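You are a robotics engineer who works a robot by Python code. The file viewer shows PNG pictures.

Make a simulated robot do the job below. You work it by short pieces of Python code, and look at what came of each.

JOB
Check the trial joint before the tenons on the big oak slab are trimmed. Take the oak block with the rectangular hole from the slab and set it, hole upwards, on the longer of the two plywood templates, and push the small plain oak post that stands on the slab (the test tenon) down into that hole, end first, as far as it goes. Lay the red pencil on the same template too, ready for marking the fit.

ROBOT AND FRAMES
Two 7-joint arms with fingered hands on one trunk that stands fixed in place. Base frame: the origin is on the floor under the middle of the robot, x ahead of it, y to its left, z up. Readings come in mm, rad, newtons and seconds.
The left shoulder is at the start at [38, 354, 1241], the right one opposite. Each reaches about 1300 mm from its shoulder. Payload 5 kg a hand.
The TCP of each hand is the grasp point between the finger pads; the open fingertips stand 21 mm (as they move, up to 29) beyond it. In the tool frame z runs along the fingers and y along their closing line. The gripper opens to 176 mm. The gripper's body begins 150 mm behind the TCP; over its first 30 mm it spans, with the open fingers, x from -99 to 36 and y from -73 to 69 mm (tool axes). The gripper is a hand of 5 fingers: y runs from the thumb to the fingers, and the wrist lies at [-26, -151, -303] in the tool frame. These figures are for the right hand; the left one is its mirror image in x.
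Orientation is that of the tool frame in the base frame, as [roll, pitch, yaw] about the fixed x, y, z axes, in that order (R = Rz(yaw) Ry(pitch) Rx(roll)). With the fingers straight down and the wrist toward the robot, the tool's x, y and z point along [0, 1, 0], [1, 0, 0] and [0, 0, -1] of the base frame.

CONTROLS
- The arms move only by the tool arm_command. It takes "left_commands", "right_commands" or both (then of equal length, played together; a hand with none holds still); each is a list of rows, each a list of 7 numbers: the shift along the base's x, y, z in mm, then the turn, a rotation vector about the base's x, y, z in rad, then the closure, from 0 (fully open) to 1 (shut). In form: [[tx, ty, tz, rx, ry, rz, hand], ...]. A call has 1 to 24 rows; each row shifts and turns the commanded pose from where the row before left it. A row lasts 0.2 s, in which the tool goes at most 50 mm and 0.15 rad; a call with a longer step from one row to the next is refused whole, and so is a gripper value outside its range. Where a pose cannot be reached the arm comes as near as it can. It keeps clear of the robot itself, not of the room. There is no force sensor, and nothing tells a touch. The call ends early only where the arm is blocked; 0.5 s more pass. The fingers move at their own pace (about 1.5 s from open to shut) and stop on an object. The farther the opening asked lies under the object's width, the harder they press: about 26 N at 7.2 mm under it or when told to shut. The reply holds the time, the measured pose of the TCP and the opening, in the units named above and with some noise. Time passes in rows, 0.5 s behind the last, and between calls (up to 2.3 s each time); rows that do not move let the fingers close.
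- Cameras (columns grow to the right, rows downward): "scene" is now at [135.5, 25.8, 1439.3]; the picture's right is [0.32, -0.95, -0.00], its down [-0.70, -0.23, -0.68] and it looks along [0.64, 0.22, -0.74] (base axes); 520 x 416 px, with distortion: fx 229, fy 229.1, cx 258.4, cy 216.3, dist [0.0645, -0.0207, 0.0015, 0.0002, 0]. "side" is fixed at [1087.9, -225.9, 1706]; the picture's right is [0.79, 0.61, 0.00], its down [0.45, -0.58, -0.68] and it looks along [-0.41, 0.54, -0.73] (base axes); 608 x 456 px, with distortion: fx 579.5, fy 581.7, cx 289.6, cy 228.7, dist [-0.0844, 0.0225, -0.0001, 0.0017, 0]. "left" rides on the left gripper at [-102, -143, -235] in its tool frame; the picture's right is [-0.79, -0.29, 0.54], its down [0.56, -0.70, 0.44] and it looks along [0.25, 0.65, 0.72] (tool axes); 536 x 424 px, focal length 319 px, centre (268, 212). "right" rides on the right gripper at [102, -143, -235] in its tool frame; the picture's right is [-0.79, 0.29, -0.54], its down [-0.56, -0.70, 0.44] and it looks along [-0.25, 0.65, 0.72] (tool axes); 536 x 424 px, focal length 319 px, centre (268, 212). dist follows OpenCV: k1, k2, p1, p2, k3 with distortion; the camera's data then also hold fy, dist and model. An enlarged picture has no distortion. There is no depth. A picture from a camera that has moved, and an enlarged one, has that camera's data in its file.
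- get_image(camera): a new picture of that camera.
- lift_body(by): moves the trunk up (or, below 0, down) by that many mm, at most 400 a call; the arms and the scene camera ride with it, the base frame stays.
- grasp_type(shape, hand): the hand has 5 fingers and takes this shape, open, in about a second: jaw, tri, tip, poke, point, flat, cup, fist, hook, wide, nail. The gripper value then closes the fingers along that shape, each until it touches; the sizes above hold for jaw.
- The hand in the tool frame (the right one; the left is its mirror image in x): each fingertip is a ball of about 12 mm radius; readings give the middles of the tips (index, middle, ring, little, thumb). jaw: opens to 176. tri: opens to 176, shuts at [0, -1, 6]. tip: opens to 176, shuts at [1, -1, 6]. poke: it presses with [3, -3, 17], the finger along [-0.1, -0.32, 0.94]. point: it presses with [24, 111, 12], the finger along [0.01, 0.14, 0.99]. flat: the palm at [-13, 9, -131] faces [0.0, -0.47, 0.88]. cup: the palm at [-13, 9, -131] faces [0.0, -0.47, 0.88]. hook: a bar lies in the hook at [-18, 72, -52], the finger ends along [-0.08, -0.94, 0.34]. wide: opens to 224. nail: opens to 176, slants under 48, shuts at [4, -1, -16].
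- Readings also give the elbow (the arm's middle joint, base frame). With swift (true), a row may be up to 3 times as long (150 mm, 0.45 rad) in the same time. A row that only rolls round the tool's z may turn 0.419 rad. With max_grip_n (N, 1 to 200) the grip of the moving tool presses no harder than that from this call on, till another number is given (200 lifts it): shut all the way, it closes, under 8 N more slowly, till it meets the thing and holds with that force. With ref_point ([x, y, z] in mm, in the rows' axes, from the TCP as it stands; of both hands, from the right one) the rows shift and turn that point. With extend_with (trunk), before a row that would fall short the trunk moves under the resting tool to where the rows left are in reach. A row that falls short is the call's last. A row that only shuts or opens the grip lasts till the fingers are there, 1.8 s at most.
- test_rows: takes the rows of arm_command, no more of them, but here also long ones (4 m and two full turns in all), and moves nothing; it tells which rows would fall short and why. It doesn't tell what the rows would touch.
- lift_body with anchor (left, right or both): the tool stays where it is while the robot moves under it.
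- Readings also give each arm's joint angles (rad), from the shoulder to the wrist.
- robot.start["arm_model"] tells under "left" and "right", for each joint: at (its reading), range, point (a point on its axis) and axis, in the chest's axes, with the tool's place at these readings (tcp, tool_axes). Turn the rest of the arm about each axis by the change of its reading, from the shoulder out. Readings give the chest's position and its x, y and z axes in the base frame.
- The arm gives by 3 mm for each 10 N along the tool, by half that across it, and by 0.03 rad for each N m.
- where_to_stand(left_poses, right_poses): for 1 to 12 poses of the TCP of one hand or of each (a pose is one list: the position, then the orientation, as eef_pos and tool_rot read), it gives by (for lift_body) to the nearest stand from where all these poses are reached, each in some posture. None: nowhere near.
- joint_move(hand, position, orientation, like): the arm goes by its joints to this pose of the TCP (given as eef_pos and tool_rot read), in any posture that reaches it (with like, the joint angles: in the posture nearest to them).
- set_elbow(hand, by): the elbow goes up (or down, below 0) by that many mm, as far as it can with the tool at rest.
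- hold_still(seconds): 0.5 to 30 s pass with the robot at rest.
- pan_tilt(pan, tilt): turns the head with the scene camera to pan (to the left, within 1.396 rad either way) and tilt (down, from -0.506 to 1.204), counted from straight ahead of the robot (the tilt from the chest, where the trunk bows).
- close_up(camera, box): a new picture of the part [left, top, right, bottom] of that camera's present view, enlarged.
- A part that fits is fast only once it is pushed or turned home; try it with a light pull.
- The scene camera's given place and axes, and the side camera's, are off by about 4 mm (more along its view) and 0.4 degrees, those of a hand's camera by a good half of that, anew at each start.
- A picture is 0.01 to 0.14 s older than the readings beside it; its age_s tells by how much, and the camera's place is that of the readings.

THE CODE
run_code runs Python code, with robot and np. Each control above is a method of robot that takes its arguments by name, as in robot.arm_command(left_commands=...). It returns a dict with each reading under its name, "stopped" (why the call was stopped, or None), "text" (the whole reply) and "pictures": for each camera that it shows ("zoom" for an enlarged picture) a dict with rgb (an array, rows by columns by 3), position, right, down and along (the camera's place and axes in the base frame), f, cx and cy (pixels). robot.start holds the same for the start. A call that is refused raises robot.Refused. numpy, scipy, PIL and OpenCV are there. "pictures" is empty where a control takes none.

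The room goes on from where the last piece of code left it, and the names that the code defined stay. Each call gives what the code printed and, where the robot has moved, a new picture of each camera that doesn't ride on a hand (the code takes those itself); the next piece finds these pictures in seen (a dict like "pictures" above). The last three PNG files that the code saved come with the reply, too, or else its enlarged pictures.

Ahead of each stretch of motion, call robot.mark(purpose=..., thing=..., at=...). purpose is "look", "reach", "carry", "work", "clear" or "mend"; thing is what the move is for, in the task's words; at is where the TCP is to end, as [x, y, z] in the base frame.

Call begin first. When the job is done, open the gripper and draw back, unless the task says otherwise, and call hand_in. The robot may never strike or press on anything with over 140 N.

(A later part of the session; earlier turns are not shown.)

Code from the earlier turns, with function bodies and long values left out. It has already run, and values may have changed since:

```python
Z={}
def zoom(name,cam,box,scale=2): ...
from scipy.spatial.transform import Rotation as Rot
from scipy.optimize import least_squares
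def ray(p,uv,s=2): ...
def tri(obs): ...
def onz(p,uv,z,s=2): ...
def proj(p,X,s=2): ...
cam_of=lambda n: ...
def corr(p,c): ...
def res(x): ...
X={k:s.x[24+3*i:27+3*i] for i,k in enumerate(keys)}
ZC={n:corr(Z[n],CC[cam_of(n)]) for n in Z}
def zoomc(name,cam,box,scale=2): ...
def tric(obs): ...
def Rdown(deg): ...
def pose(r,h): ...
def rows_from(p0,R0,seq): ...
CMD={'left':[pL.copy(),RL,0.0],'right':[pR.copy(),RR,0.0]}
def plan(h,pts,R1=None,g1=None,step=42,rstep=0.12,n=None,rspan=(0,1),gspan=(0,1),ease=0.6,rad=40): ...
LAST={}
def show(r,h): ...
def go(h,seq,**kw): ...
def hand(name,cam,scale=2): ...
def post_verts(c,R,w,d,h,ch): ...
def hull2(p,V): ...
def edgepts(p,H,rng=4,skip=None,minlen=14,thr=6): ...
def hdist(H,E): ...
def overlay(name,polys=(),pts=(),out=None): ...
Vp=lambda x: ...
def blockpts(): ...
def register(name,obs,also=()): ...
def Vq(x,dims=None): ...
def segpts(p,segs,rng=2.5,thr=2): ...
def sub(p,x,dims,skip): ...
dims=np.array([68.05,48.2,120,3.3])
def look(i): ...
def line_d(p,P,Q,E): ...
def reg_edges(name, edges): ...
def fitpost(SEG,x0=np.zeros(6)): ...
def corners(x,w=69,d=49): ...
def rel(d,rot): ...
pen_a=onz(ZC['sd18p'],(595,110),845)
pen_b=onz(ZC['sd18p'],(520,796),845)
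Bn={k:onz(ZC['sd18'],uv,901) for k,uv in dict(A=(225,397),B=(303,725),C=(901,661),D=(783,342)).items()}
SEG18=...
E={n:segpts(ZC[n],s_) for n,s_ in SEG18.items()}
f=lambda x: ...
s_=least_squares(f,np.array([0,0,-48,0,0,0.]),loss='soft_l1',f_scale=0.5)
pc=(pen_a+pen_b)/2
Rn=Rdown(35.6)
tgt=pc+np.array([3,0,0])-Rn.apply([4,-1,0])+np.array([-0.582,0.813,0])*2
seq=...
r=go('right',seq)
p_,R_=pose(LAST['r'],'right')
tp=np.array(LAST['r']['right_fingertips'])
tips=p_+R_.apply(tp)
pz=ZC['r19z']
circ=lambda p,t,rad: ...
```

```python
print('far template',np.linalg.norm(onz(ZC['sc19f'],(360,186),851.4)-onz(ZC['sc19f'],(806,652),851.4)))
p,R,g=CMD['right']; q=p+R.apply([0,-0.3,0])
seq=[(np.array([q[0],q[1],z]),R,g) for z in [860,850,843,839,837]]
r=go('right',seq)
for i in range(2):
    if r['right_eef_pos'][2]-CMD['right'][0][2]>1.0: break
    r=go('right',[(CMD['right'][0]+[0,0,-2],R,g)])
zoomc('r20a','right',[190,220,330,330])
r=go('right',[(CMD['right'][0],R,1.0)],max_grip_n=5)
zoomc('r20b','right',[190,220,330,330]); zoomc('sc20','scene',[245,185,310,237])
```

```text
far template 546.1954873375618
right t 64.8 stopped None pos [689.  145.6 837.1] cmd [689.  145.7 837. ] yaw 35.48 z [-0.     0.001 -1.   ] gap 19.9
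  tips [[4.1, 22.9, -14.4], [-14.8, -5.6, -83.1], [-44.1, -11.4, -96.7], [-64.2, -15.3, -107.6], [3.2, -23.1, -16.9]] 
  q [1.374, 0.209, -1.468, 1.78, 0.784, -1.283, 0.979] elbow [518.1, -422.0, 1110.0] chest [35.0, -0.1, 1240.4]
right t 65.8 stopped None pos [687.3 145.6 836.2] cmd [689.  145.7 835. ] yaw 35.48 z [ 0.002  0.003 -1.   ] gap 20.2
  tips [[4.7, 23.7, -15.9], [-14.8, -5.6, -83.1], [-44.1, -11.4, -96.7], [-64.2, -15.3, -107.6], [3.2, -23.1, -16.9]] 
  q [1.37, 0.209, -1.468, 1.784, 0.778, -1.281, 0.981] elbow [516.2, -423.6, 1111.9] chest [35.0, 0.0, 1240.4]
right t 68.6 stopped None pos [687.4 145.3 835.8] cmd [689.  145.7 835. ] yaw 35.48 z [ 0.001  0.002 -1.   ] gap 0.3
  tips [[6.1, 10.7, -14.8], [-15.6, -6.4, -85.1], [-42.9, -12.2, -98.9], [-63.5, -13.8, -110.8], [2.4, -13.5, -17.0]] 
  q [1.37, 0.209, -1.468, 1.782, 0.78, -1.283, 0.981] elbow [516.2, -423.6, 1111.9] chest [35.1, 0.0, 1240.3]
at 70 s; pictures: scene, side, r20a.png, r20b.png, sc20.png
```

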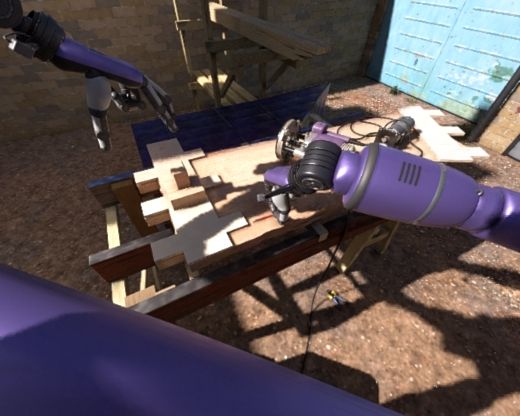

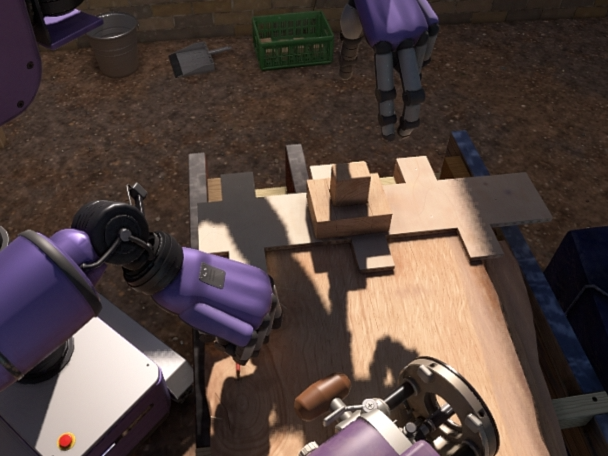

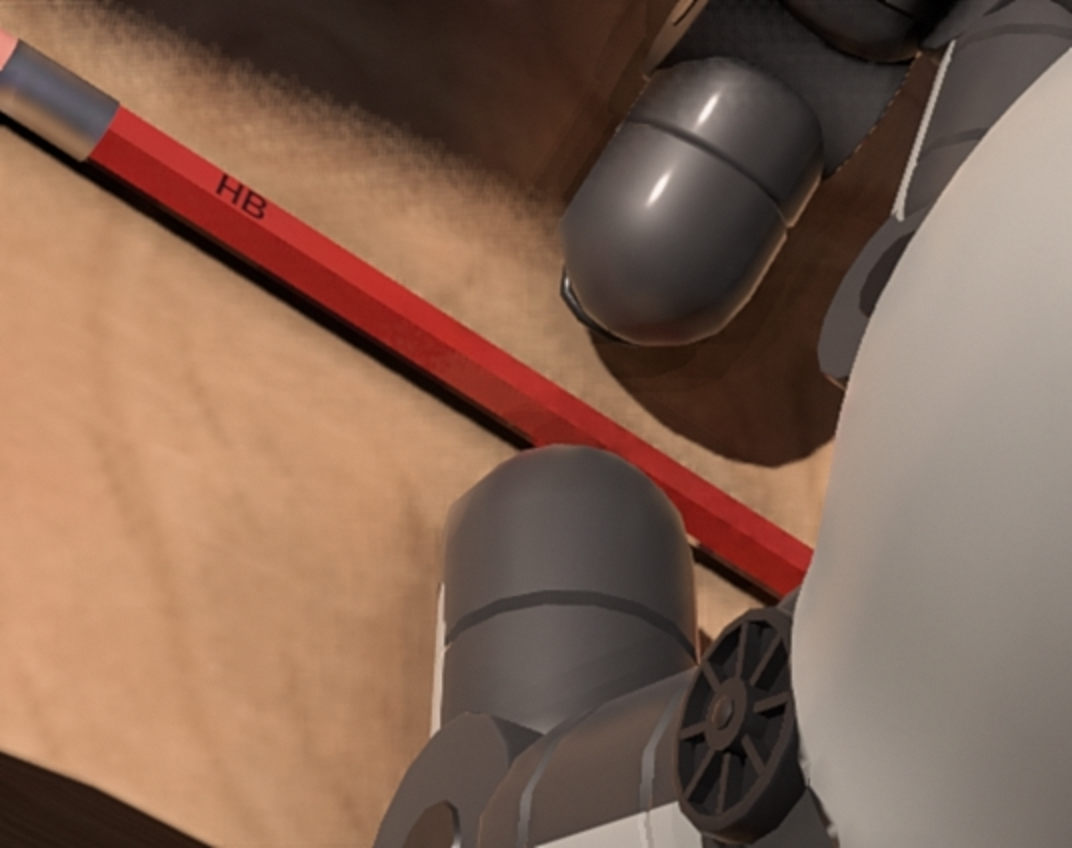

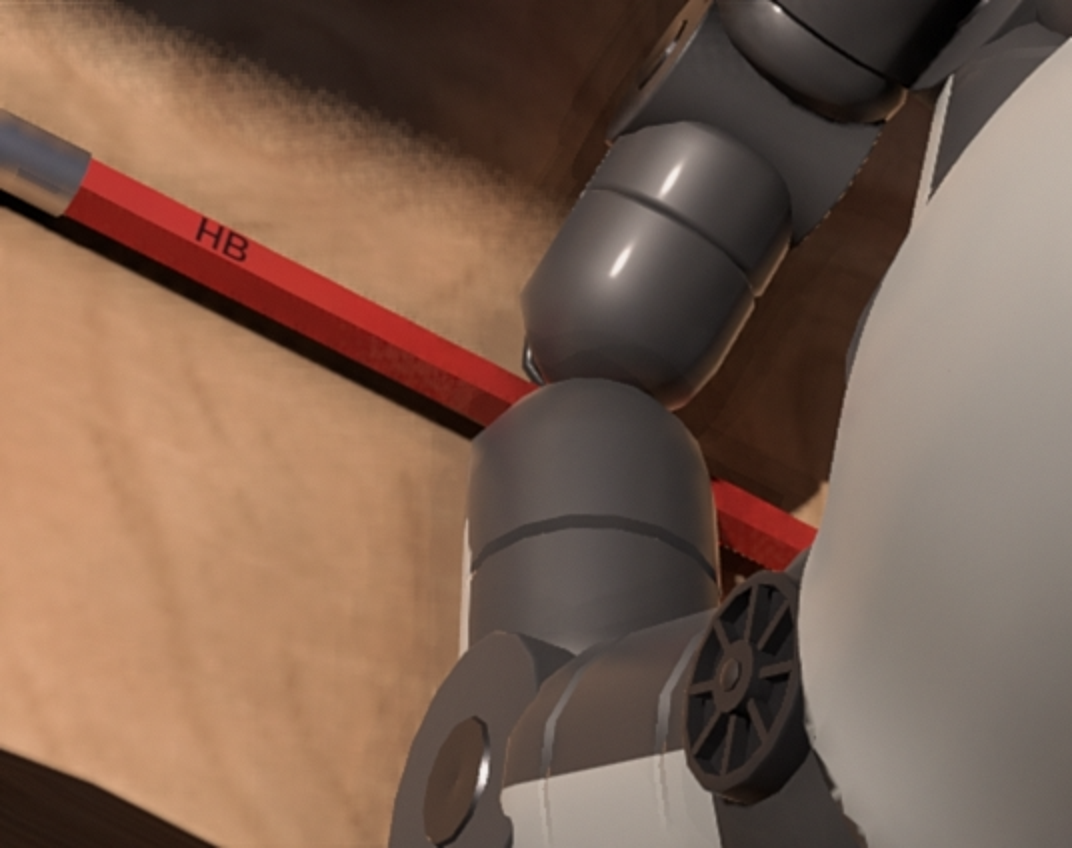

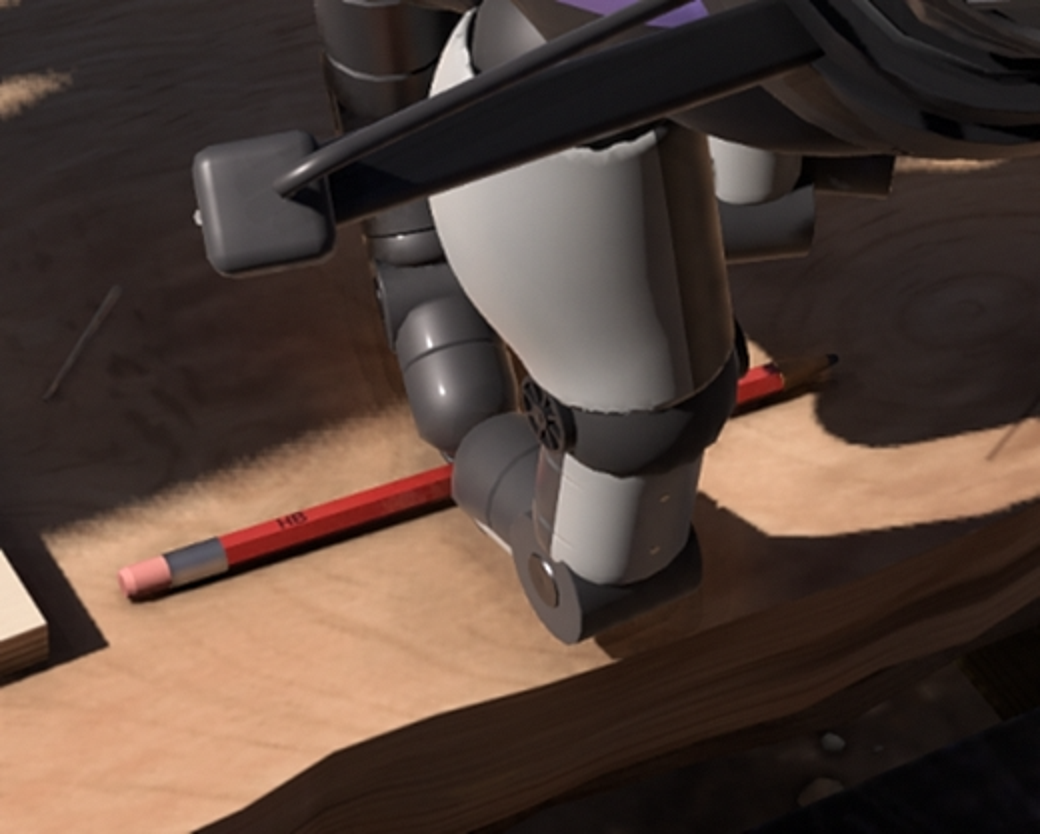

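```python
robot.mark(purpose='carry',thing='red pencil',at=[523,349,847])
p,R,g=CMD['right']
r=go('right',[(p+[0,0,8*i],R,g) for i in range(1,6)])
hand('r21','right'); zoomc('sc21','scene',[235,170,320,238]); zoomc('sd21','side',[180,270,320,390])
```

```text
right t 72.7 stopped None pos [685.3 144.4 874.1] cmd [689.  145.7 875. ] yaw 35.48 z [ 0.002  0.    -1.   ] gap 0.3
  tips [[6.1, 10.7, -14.8], [-15.4, -5.1, -100.5], [-44.2, -8.7, -111.6], [-63.7, -10.7, -120.8], [2.4, -13.5, -17.0]] 
  q [1.41, 0.208, -1.438, 1.798, 0.827, -1.319, 0.974] elbow [521.9, -419.1, 1136.2] chest [35.4, 0.8, 1242.5]
at 76 s; pictures: scene, side, r21.png, sc21.png, sd21.png
```

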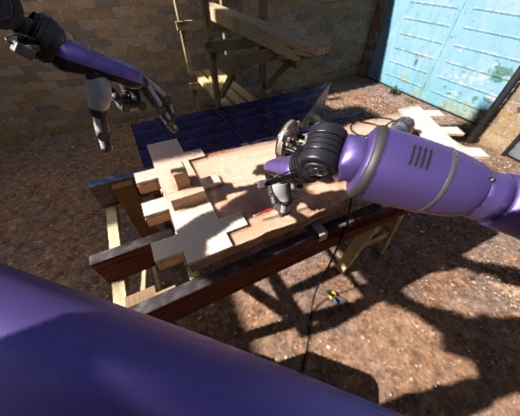

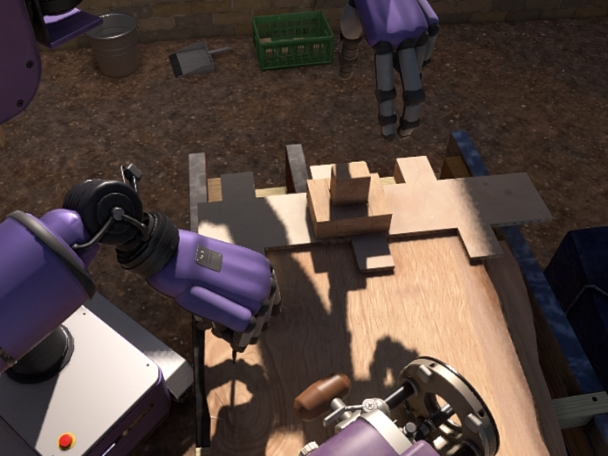

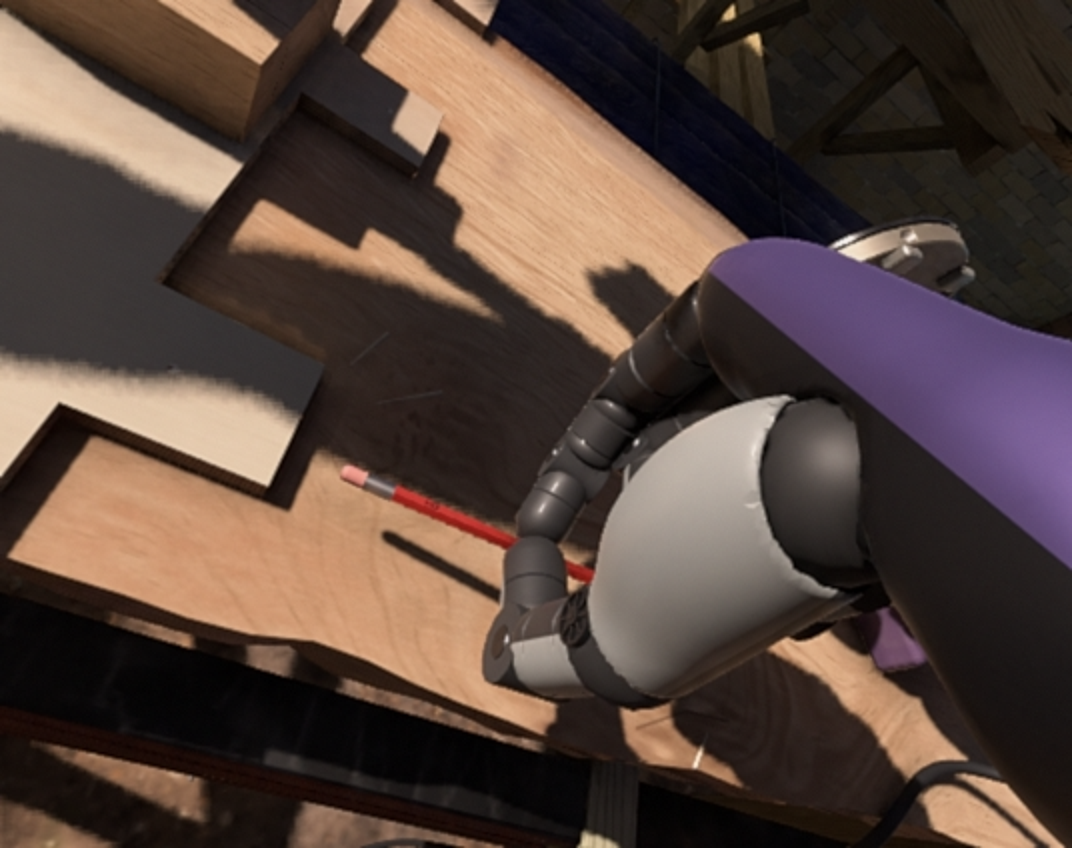

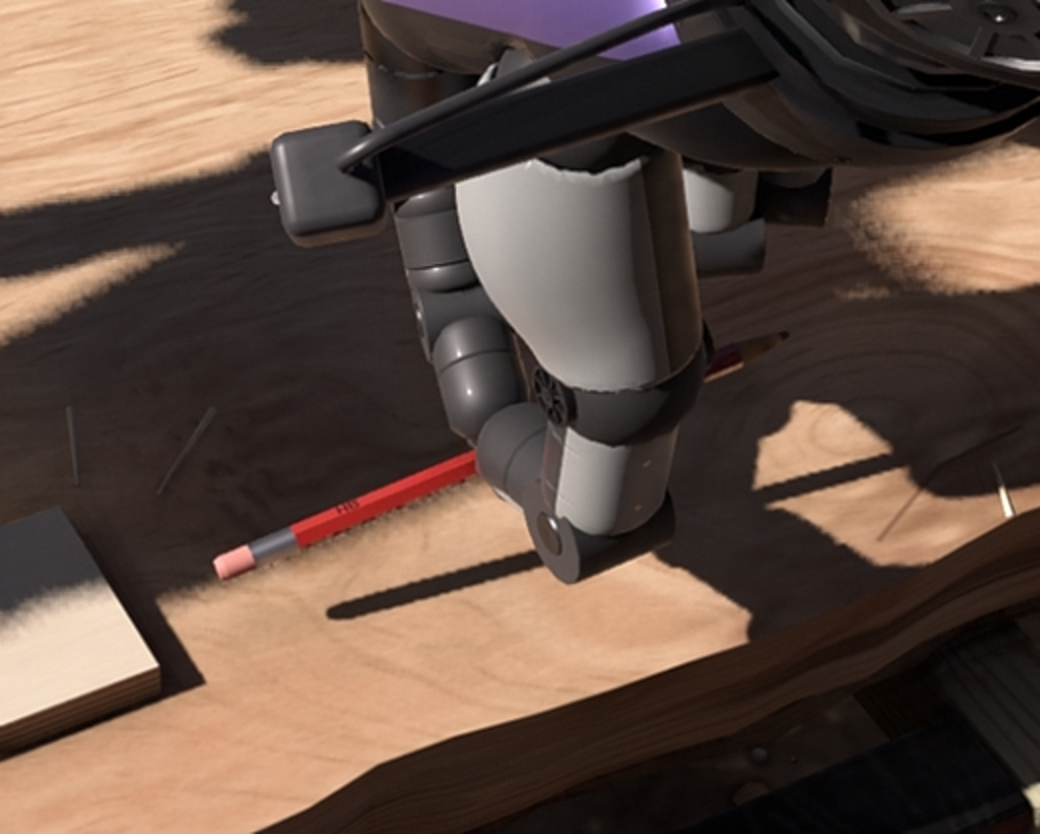

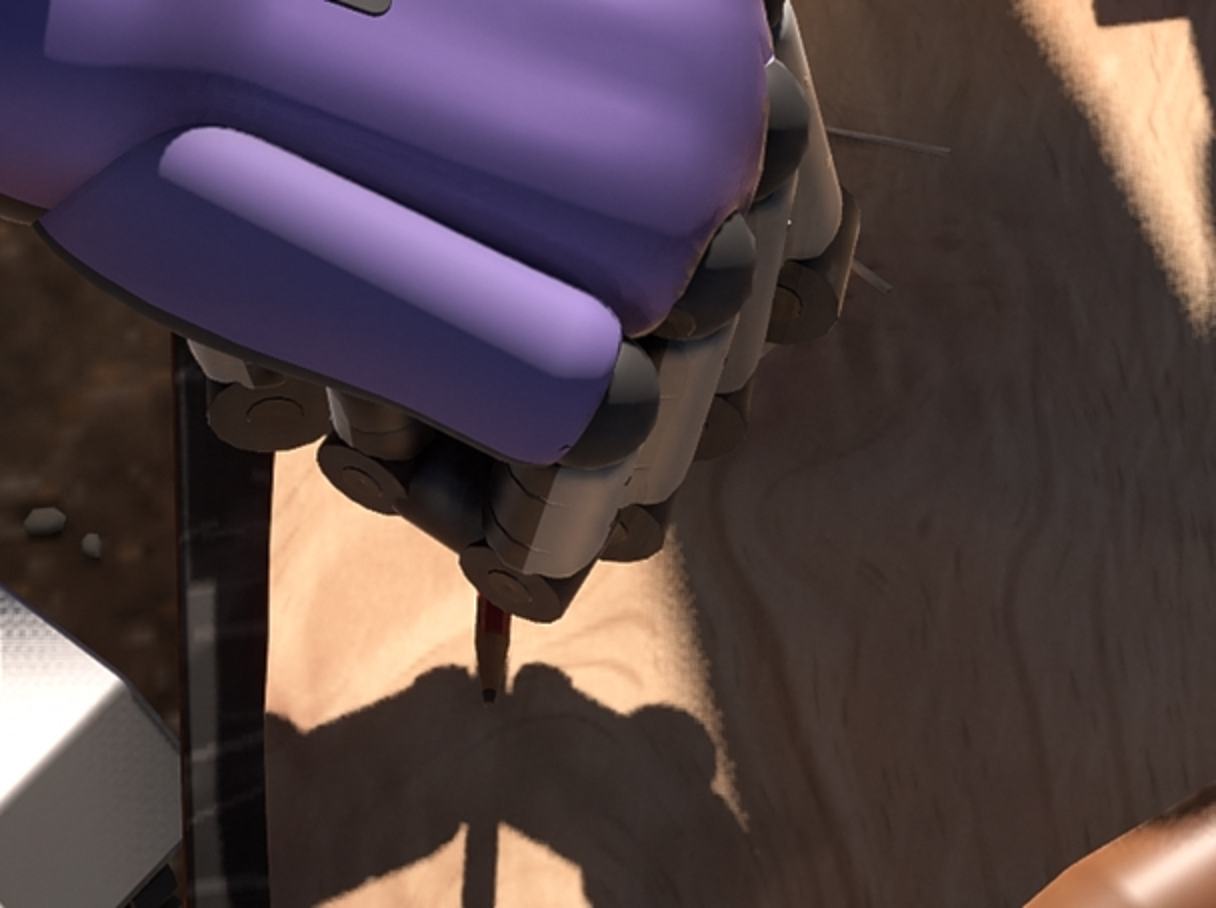

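```python
ZC['r21']['position']=Z['r21']['position']-np.array([2.5,0.6,0])
e,err=tric(dict(r21=(344,472),sc21=(218,568))); t_,err2=tric(dict(sc21=(788,335),sd21=(489,700)))
print(e,err,t_,err2,np.linalg.norm(e-t_))
v=e-t_; print('yaw',np.degrees(np.arctan2(v[1],v[0])),'pitch',np.degrees(np.arcsin(v[2]/np.linalg.norm(v))),'mid',(e+t_)/2)
cross=np.mean([X[k] for k in ['t3','t6','t23','t26']],0); print(cross, np.mean([X[k] for k in ['t4','t5']],0),np.mean([X[k] for k in ['t24','t25']],0))
```

```text
[626.8 211.3 870.6] [0.3, 0.3] [737.2  80.  898.8] [0.5, 0.5] 173.84789328605632
yaw 130.05787958160818 pitch -9.335240364515299 mid [682.   145.65 884.7 ]
[520.432 349.199 851.33 ] [628.108 244.653 851.409] [411.382 455.25  851.409]
at 76 s; pictures: none, as the robot has not moved
```

```python
p,R,g=CMD['right']
R1=Rdown(41.4); 
R1=R1*Rot.from_euler('y',6,degrees=True)
print('tool x',R1.as_matrix()[:,0])
assert R1.as_matrix()[2,0]>0
robot.mark(purpose='carry',thing='red pencil',at=[526,350,847])
seq=plan('right',[(665,175,897),(530,345,897),(526,350,862)],R1=R1,rspan=(0.05,0.85),rad=35,step=26)
seq+=[(np.array([526,350,z]),R1,g) for z in (855,850.5,848)]
print(len(seq),robot.test_rows(right_commands=rows_from(p,R,seq))['text'])
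r=go('right',seq)
hand('r22','right'); zoomc('sc22','scene',[150,195,270,291]); zoomc('r22z','right',[150,200,350,358])
```

```text
tool x [-0.658  0.746  0.105]
18 every row is in reach
right fingertips at the last pose, as now bent (base frame): [[529.0, 360.0, 864.0], [537.0, 327.0, 946.0], [554.0, 302.0, 955.0], [566.0, 285.0, 962.0], [513.0, 341.0, 865.0]]
right t 80.8 stopped None pos [523.1 350.3 848.7] cmd [526. 350. 848.] yaw 41.29 z [-0.068  0.085 -0.994] gap 0.1
  tips [[6.1, 10.7, -14.8], [-15.4, -5.1, -100.5], [-44.2, -8.7, -111.6], [-63.7, -10.7, -120.8], [2.4, -13.5, -17.0]] 
  q [1.422, -0.138, -1.574, 1.696, 0.791, -1.265, 1.215] elbow [514.5, -246.4, 1135.8] chest [34.6, 0.6, 1242.7]
at 84 s; pictures: scene, side, r22.png, sc22.png, r22z.png
```

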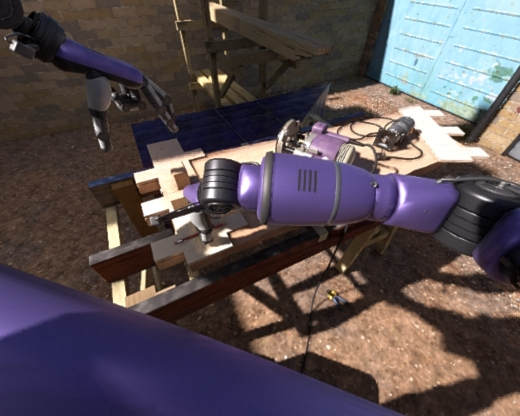

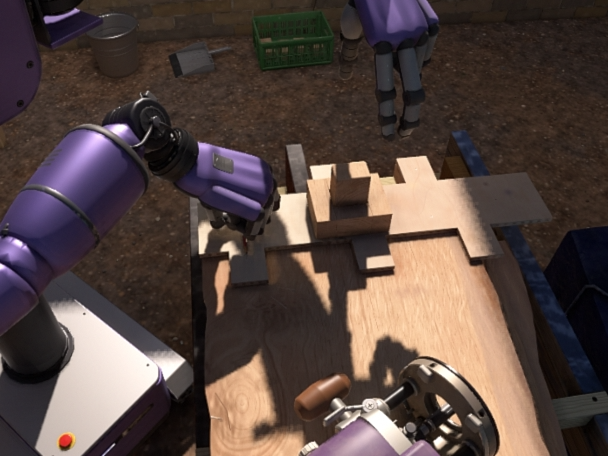

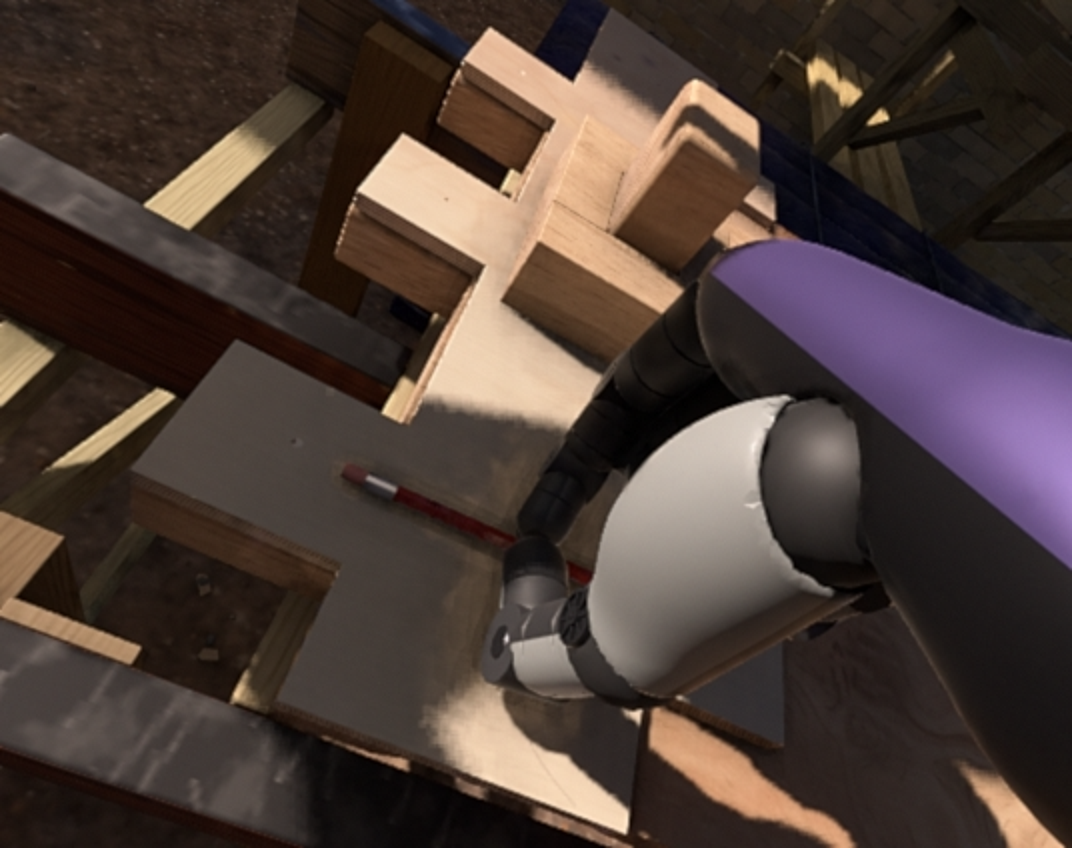

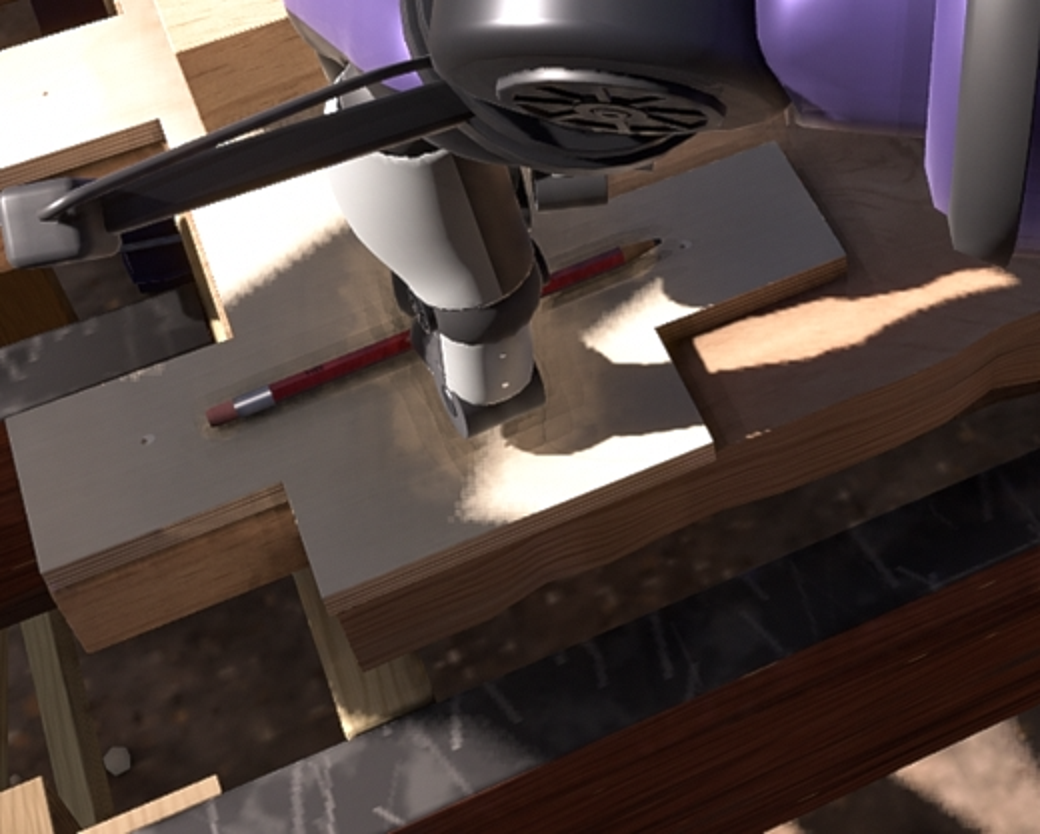

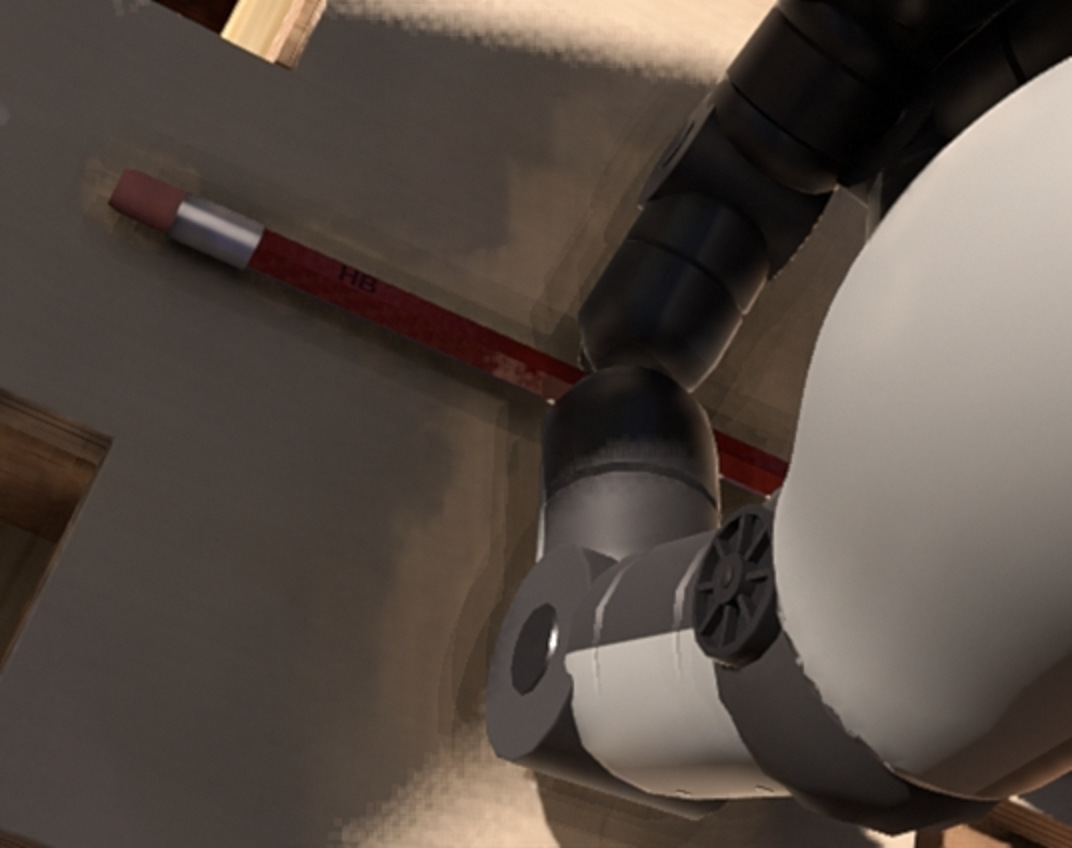

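```python
p,R,g=CMD['right']; q=p+[0,0,-2.3]
r=go('right',[(q,R,1.0),(q,R,0.97),(q,R,0.94),(q,R,0.90),(q,R,0.85)])
robot.mark(purpose='clear',thing='red pencil',at=[590,60,1080])
seq=plan('right',[(q[0],q[1],945),(590,60,1080)],R1=Rdown(15),g1=0.0,rspan=(0.25,1),gspan=(0.2,0.9),rad=55,step=42)
print(len(seq),robot.test_rows(right_commands=rows_from(*CMD['right'][:2],seq))['text'])
r=go('right',seq)
zoomc('sd23','side',[180,130,430,317]); zoomc('sc23','scene',[125,140,275,275]); hand('r23','right')
```

```text
right t 88.2 stopped None pos [524.1 350.8 847.2] cmd [526.  350.  845.7] yaw 41.34 z [-0.068  0.087 -0.994] gap 31.9
  tips [[2.3, 28.9, -15.4], [-14.8, -6.7, -85.5], [-43.7, -12.0, -98.7], [-64.5, -14.0, -108.8], [2.4, -26.2, -17.2]] 
  q [1.421, -0.136, -1.576, 1.698, 0.785, -1.262, 1.218] elbow [515.3, -250.5, 1136.5] chest [34.5, 0.4, 1242.7]
13 every row is in reach
right fingertips at the last pose, as now bent (base frame): [[612.0, 70.0, 1096.0], [585.0, 43.0, 1173.0], [588.0, 15.0, 1186.0], [591.0, -5.0, 1196.0], [565.0, 57.0, 1098.0]]
right t 92.4 stopped None pos [ 588.5   59.7 1078.1] cmd [ 590.   60. 1080.] yaw 15.02 z [ 0.003  0.002 -1.   ] gap 166.4
  tips [[-0.3, 98.4, 5.5], [-15.0, -5.7, -83.7], [-43.6, -11.7, -97.0], [-64.0, -15.1, -108.2], [0.5, -101.8, 4.2]] 
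  q [1.806, 0.276, -1.393, 2.1, 1.154, -1.669, 1.517] elbow [522.0, -453.4, 1331.2] chest [36.2, -0.2, 1241.3]
at 95 s; pictures: scene, side, sd23.png, sc23.png, r23.png
```

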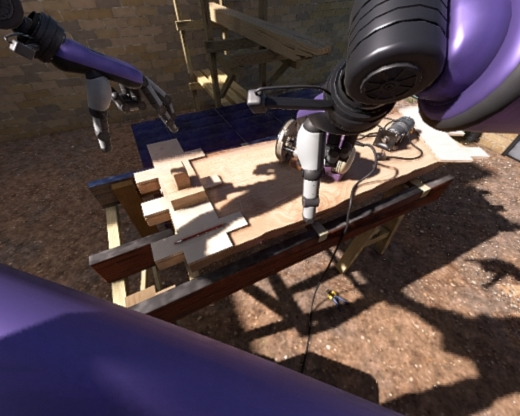

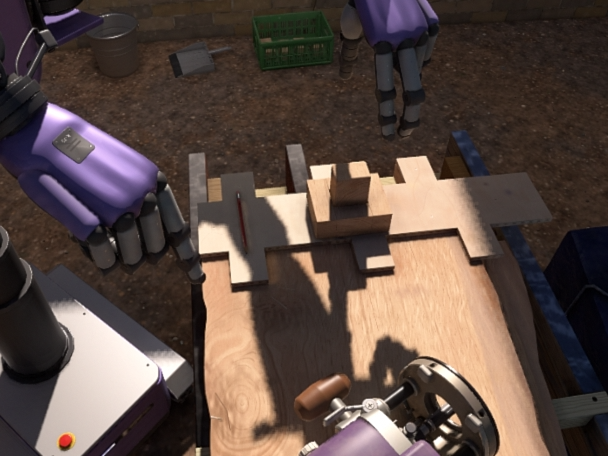

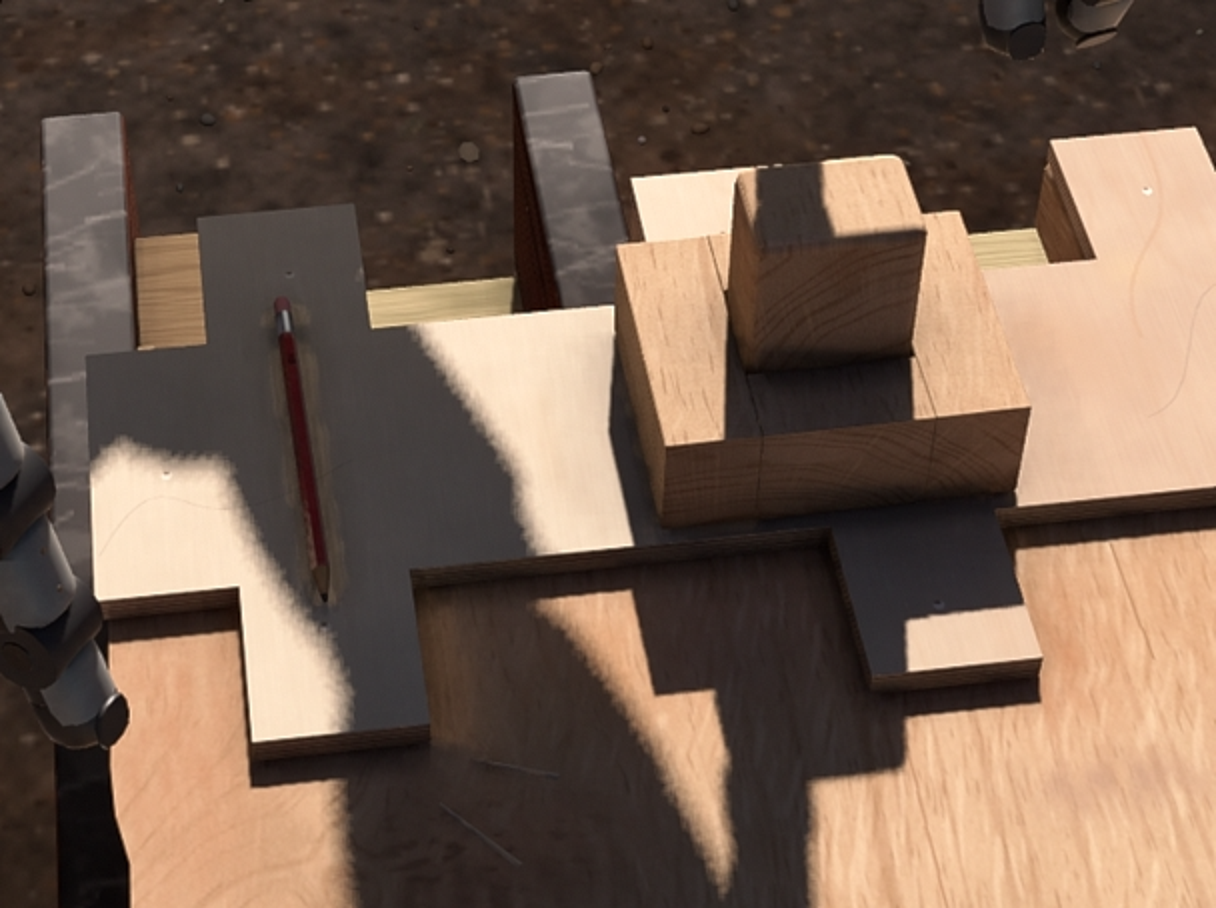

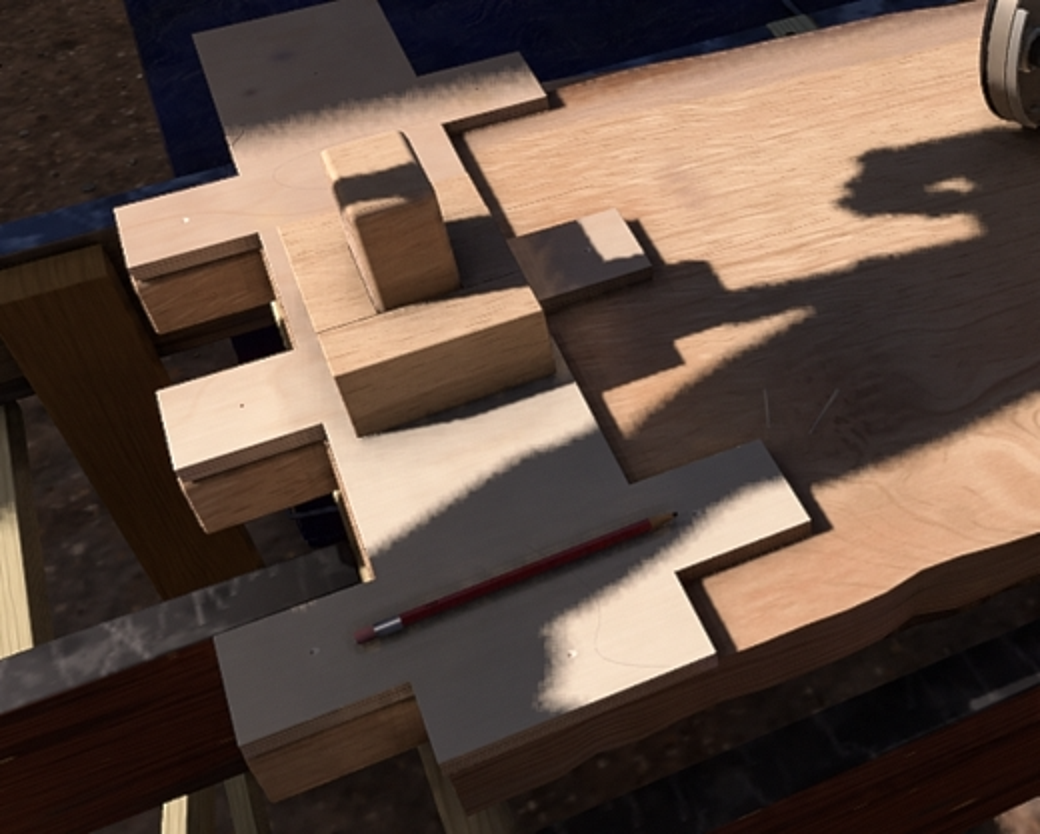

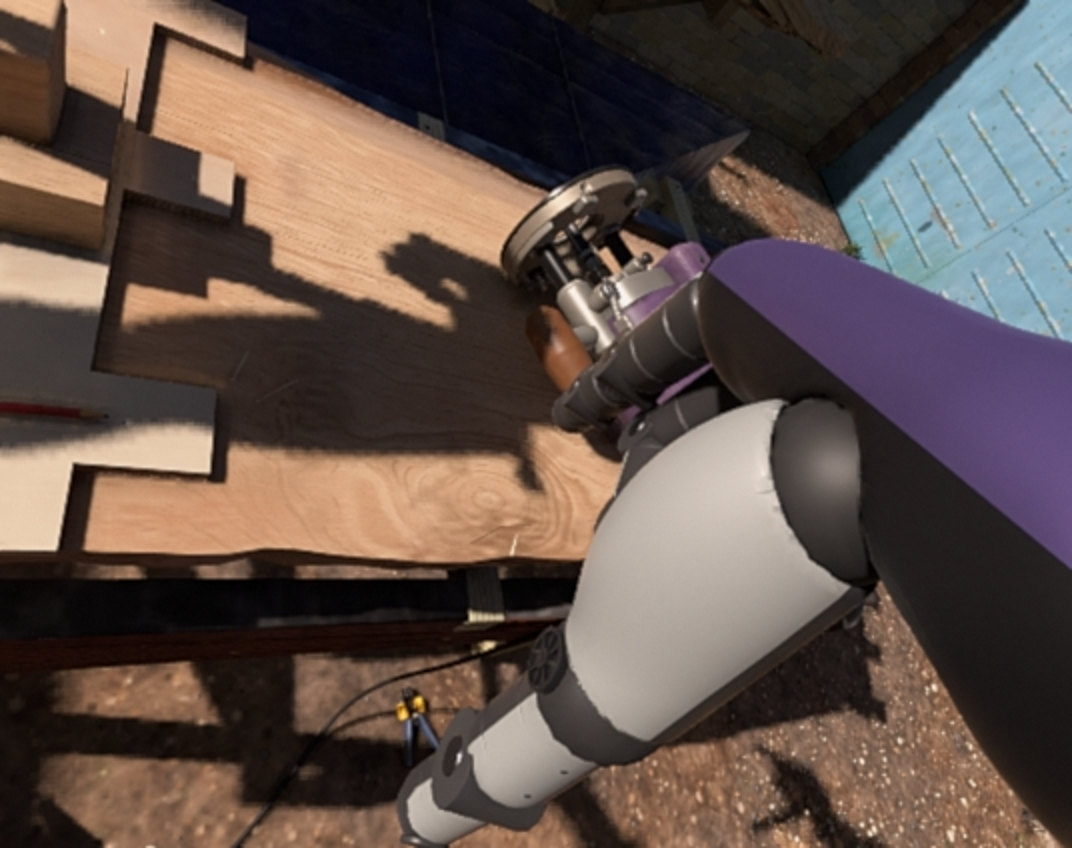

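Request:
hand_in()

```text
Handed in.
```

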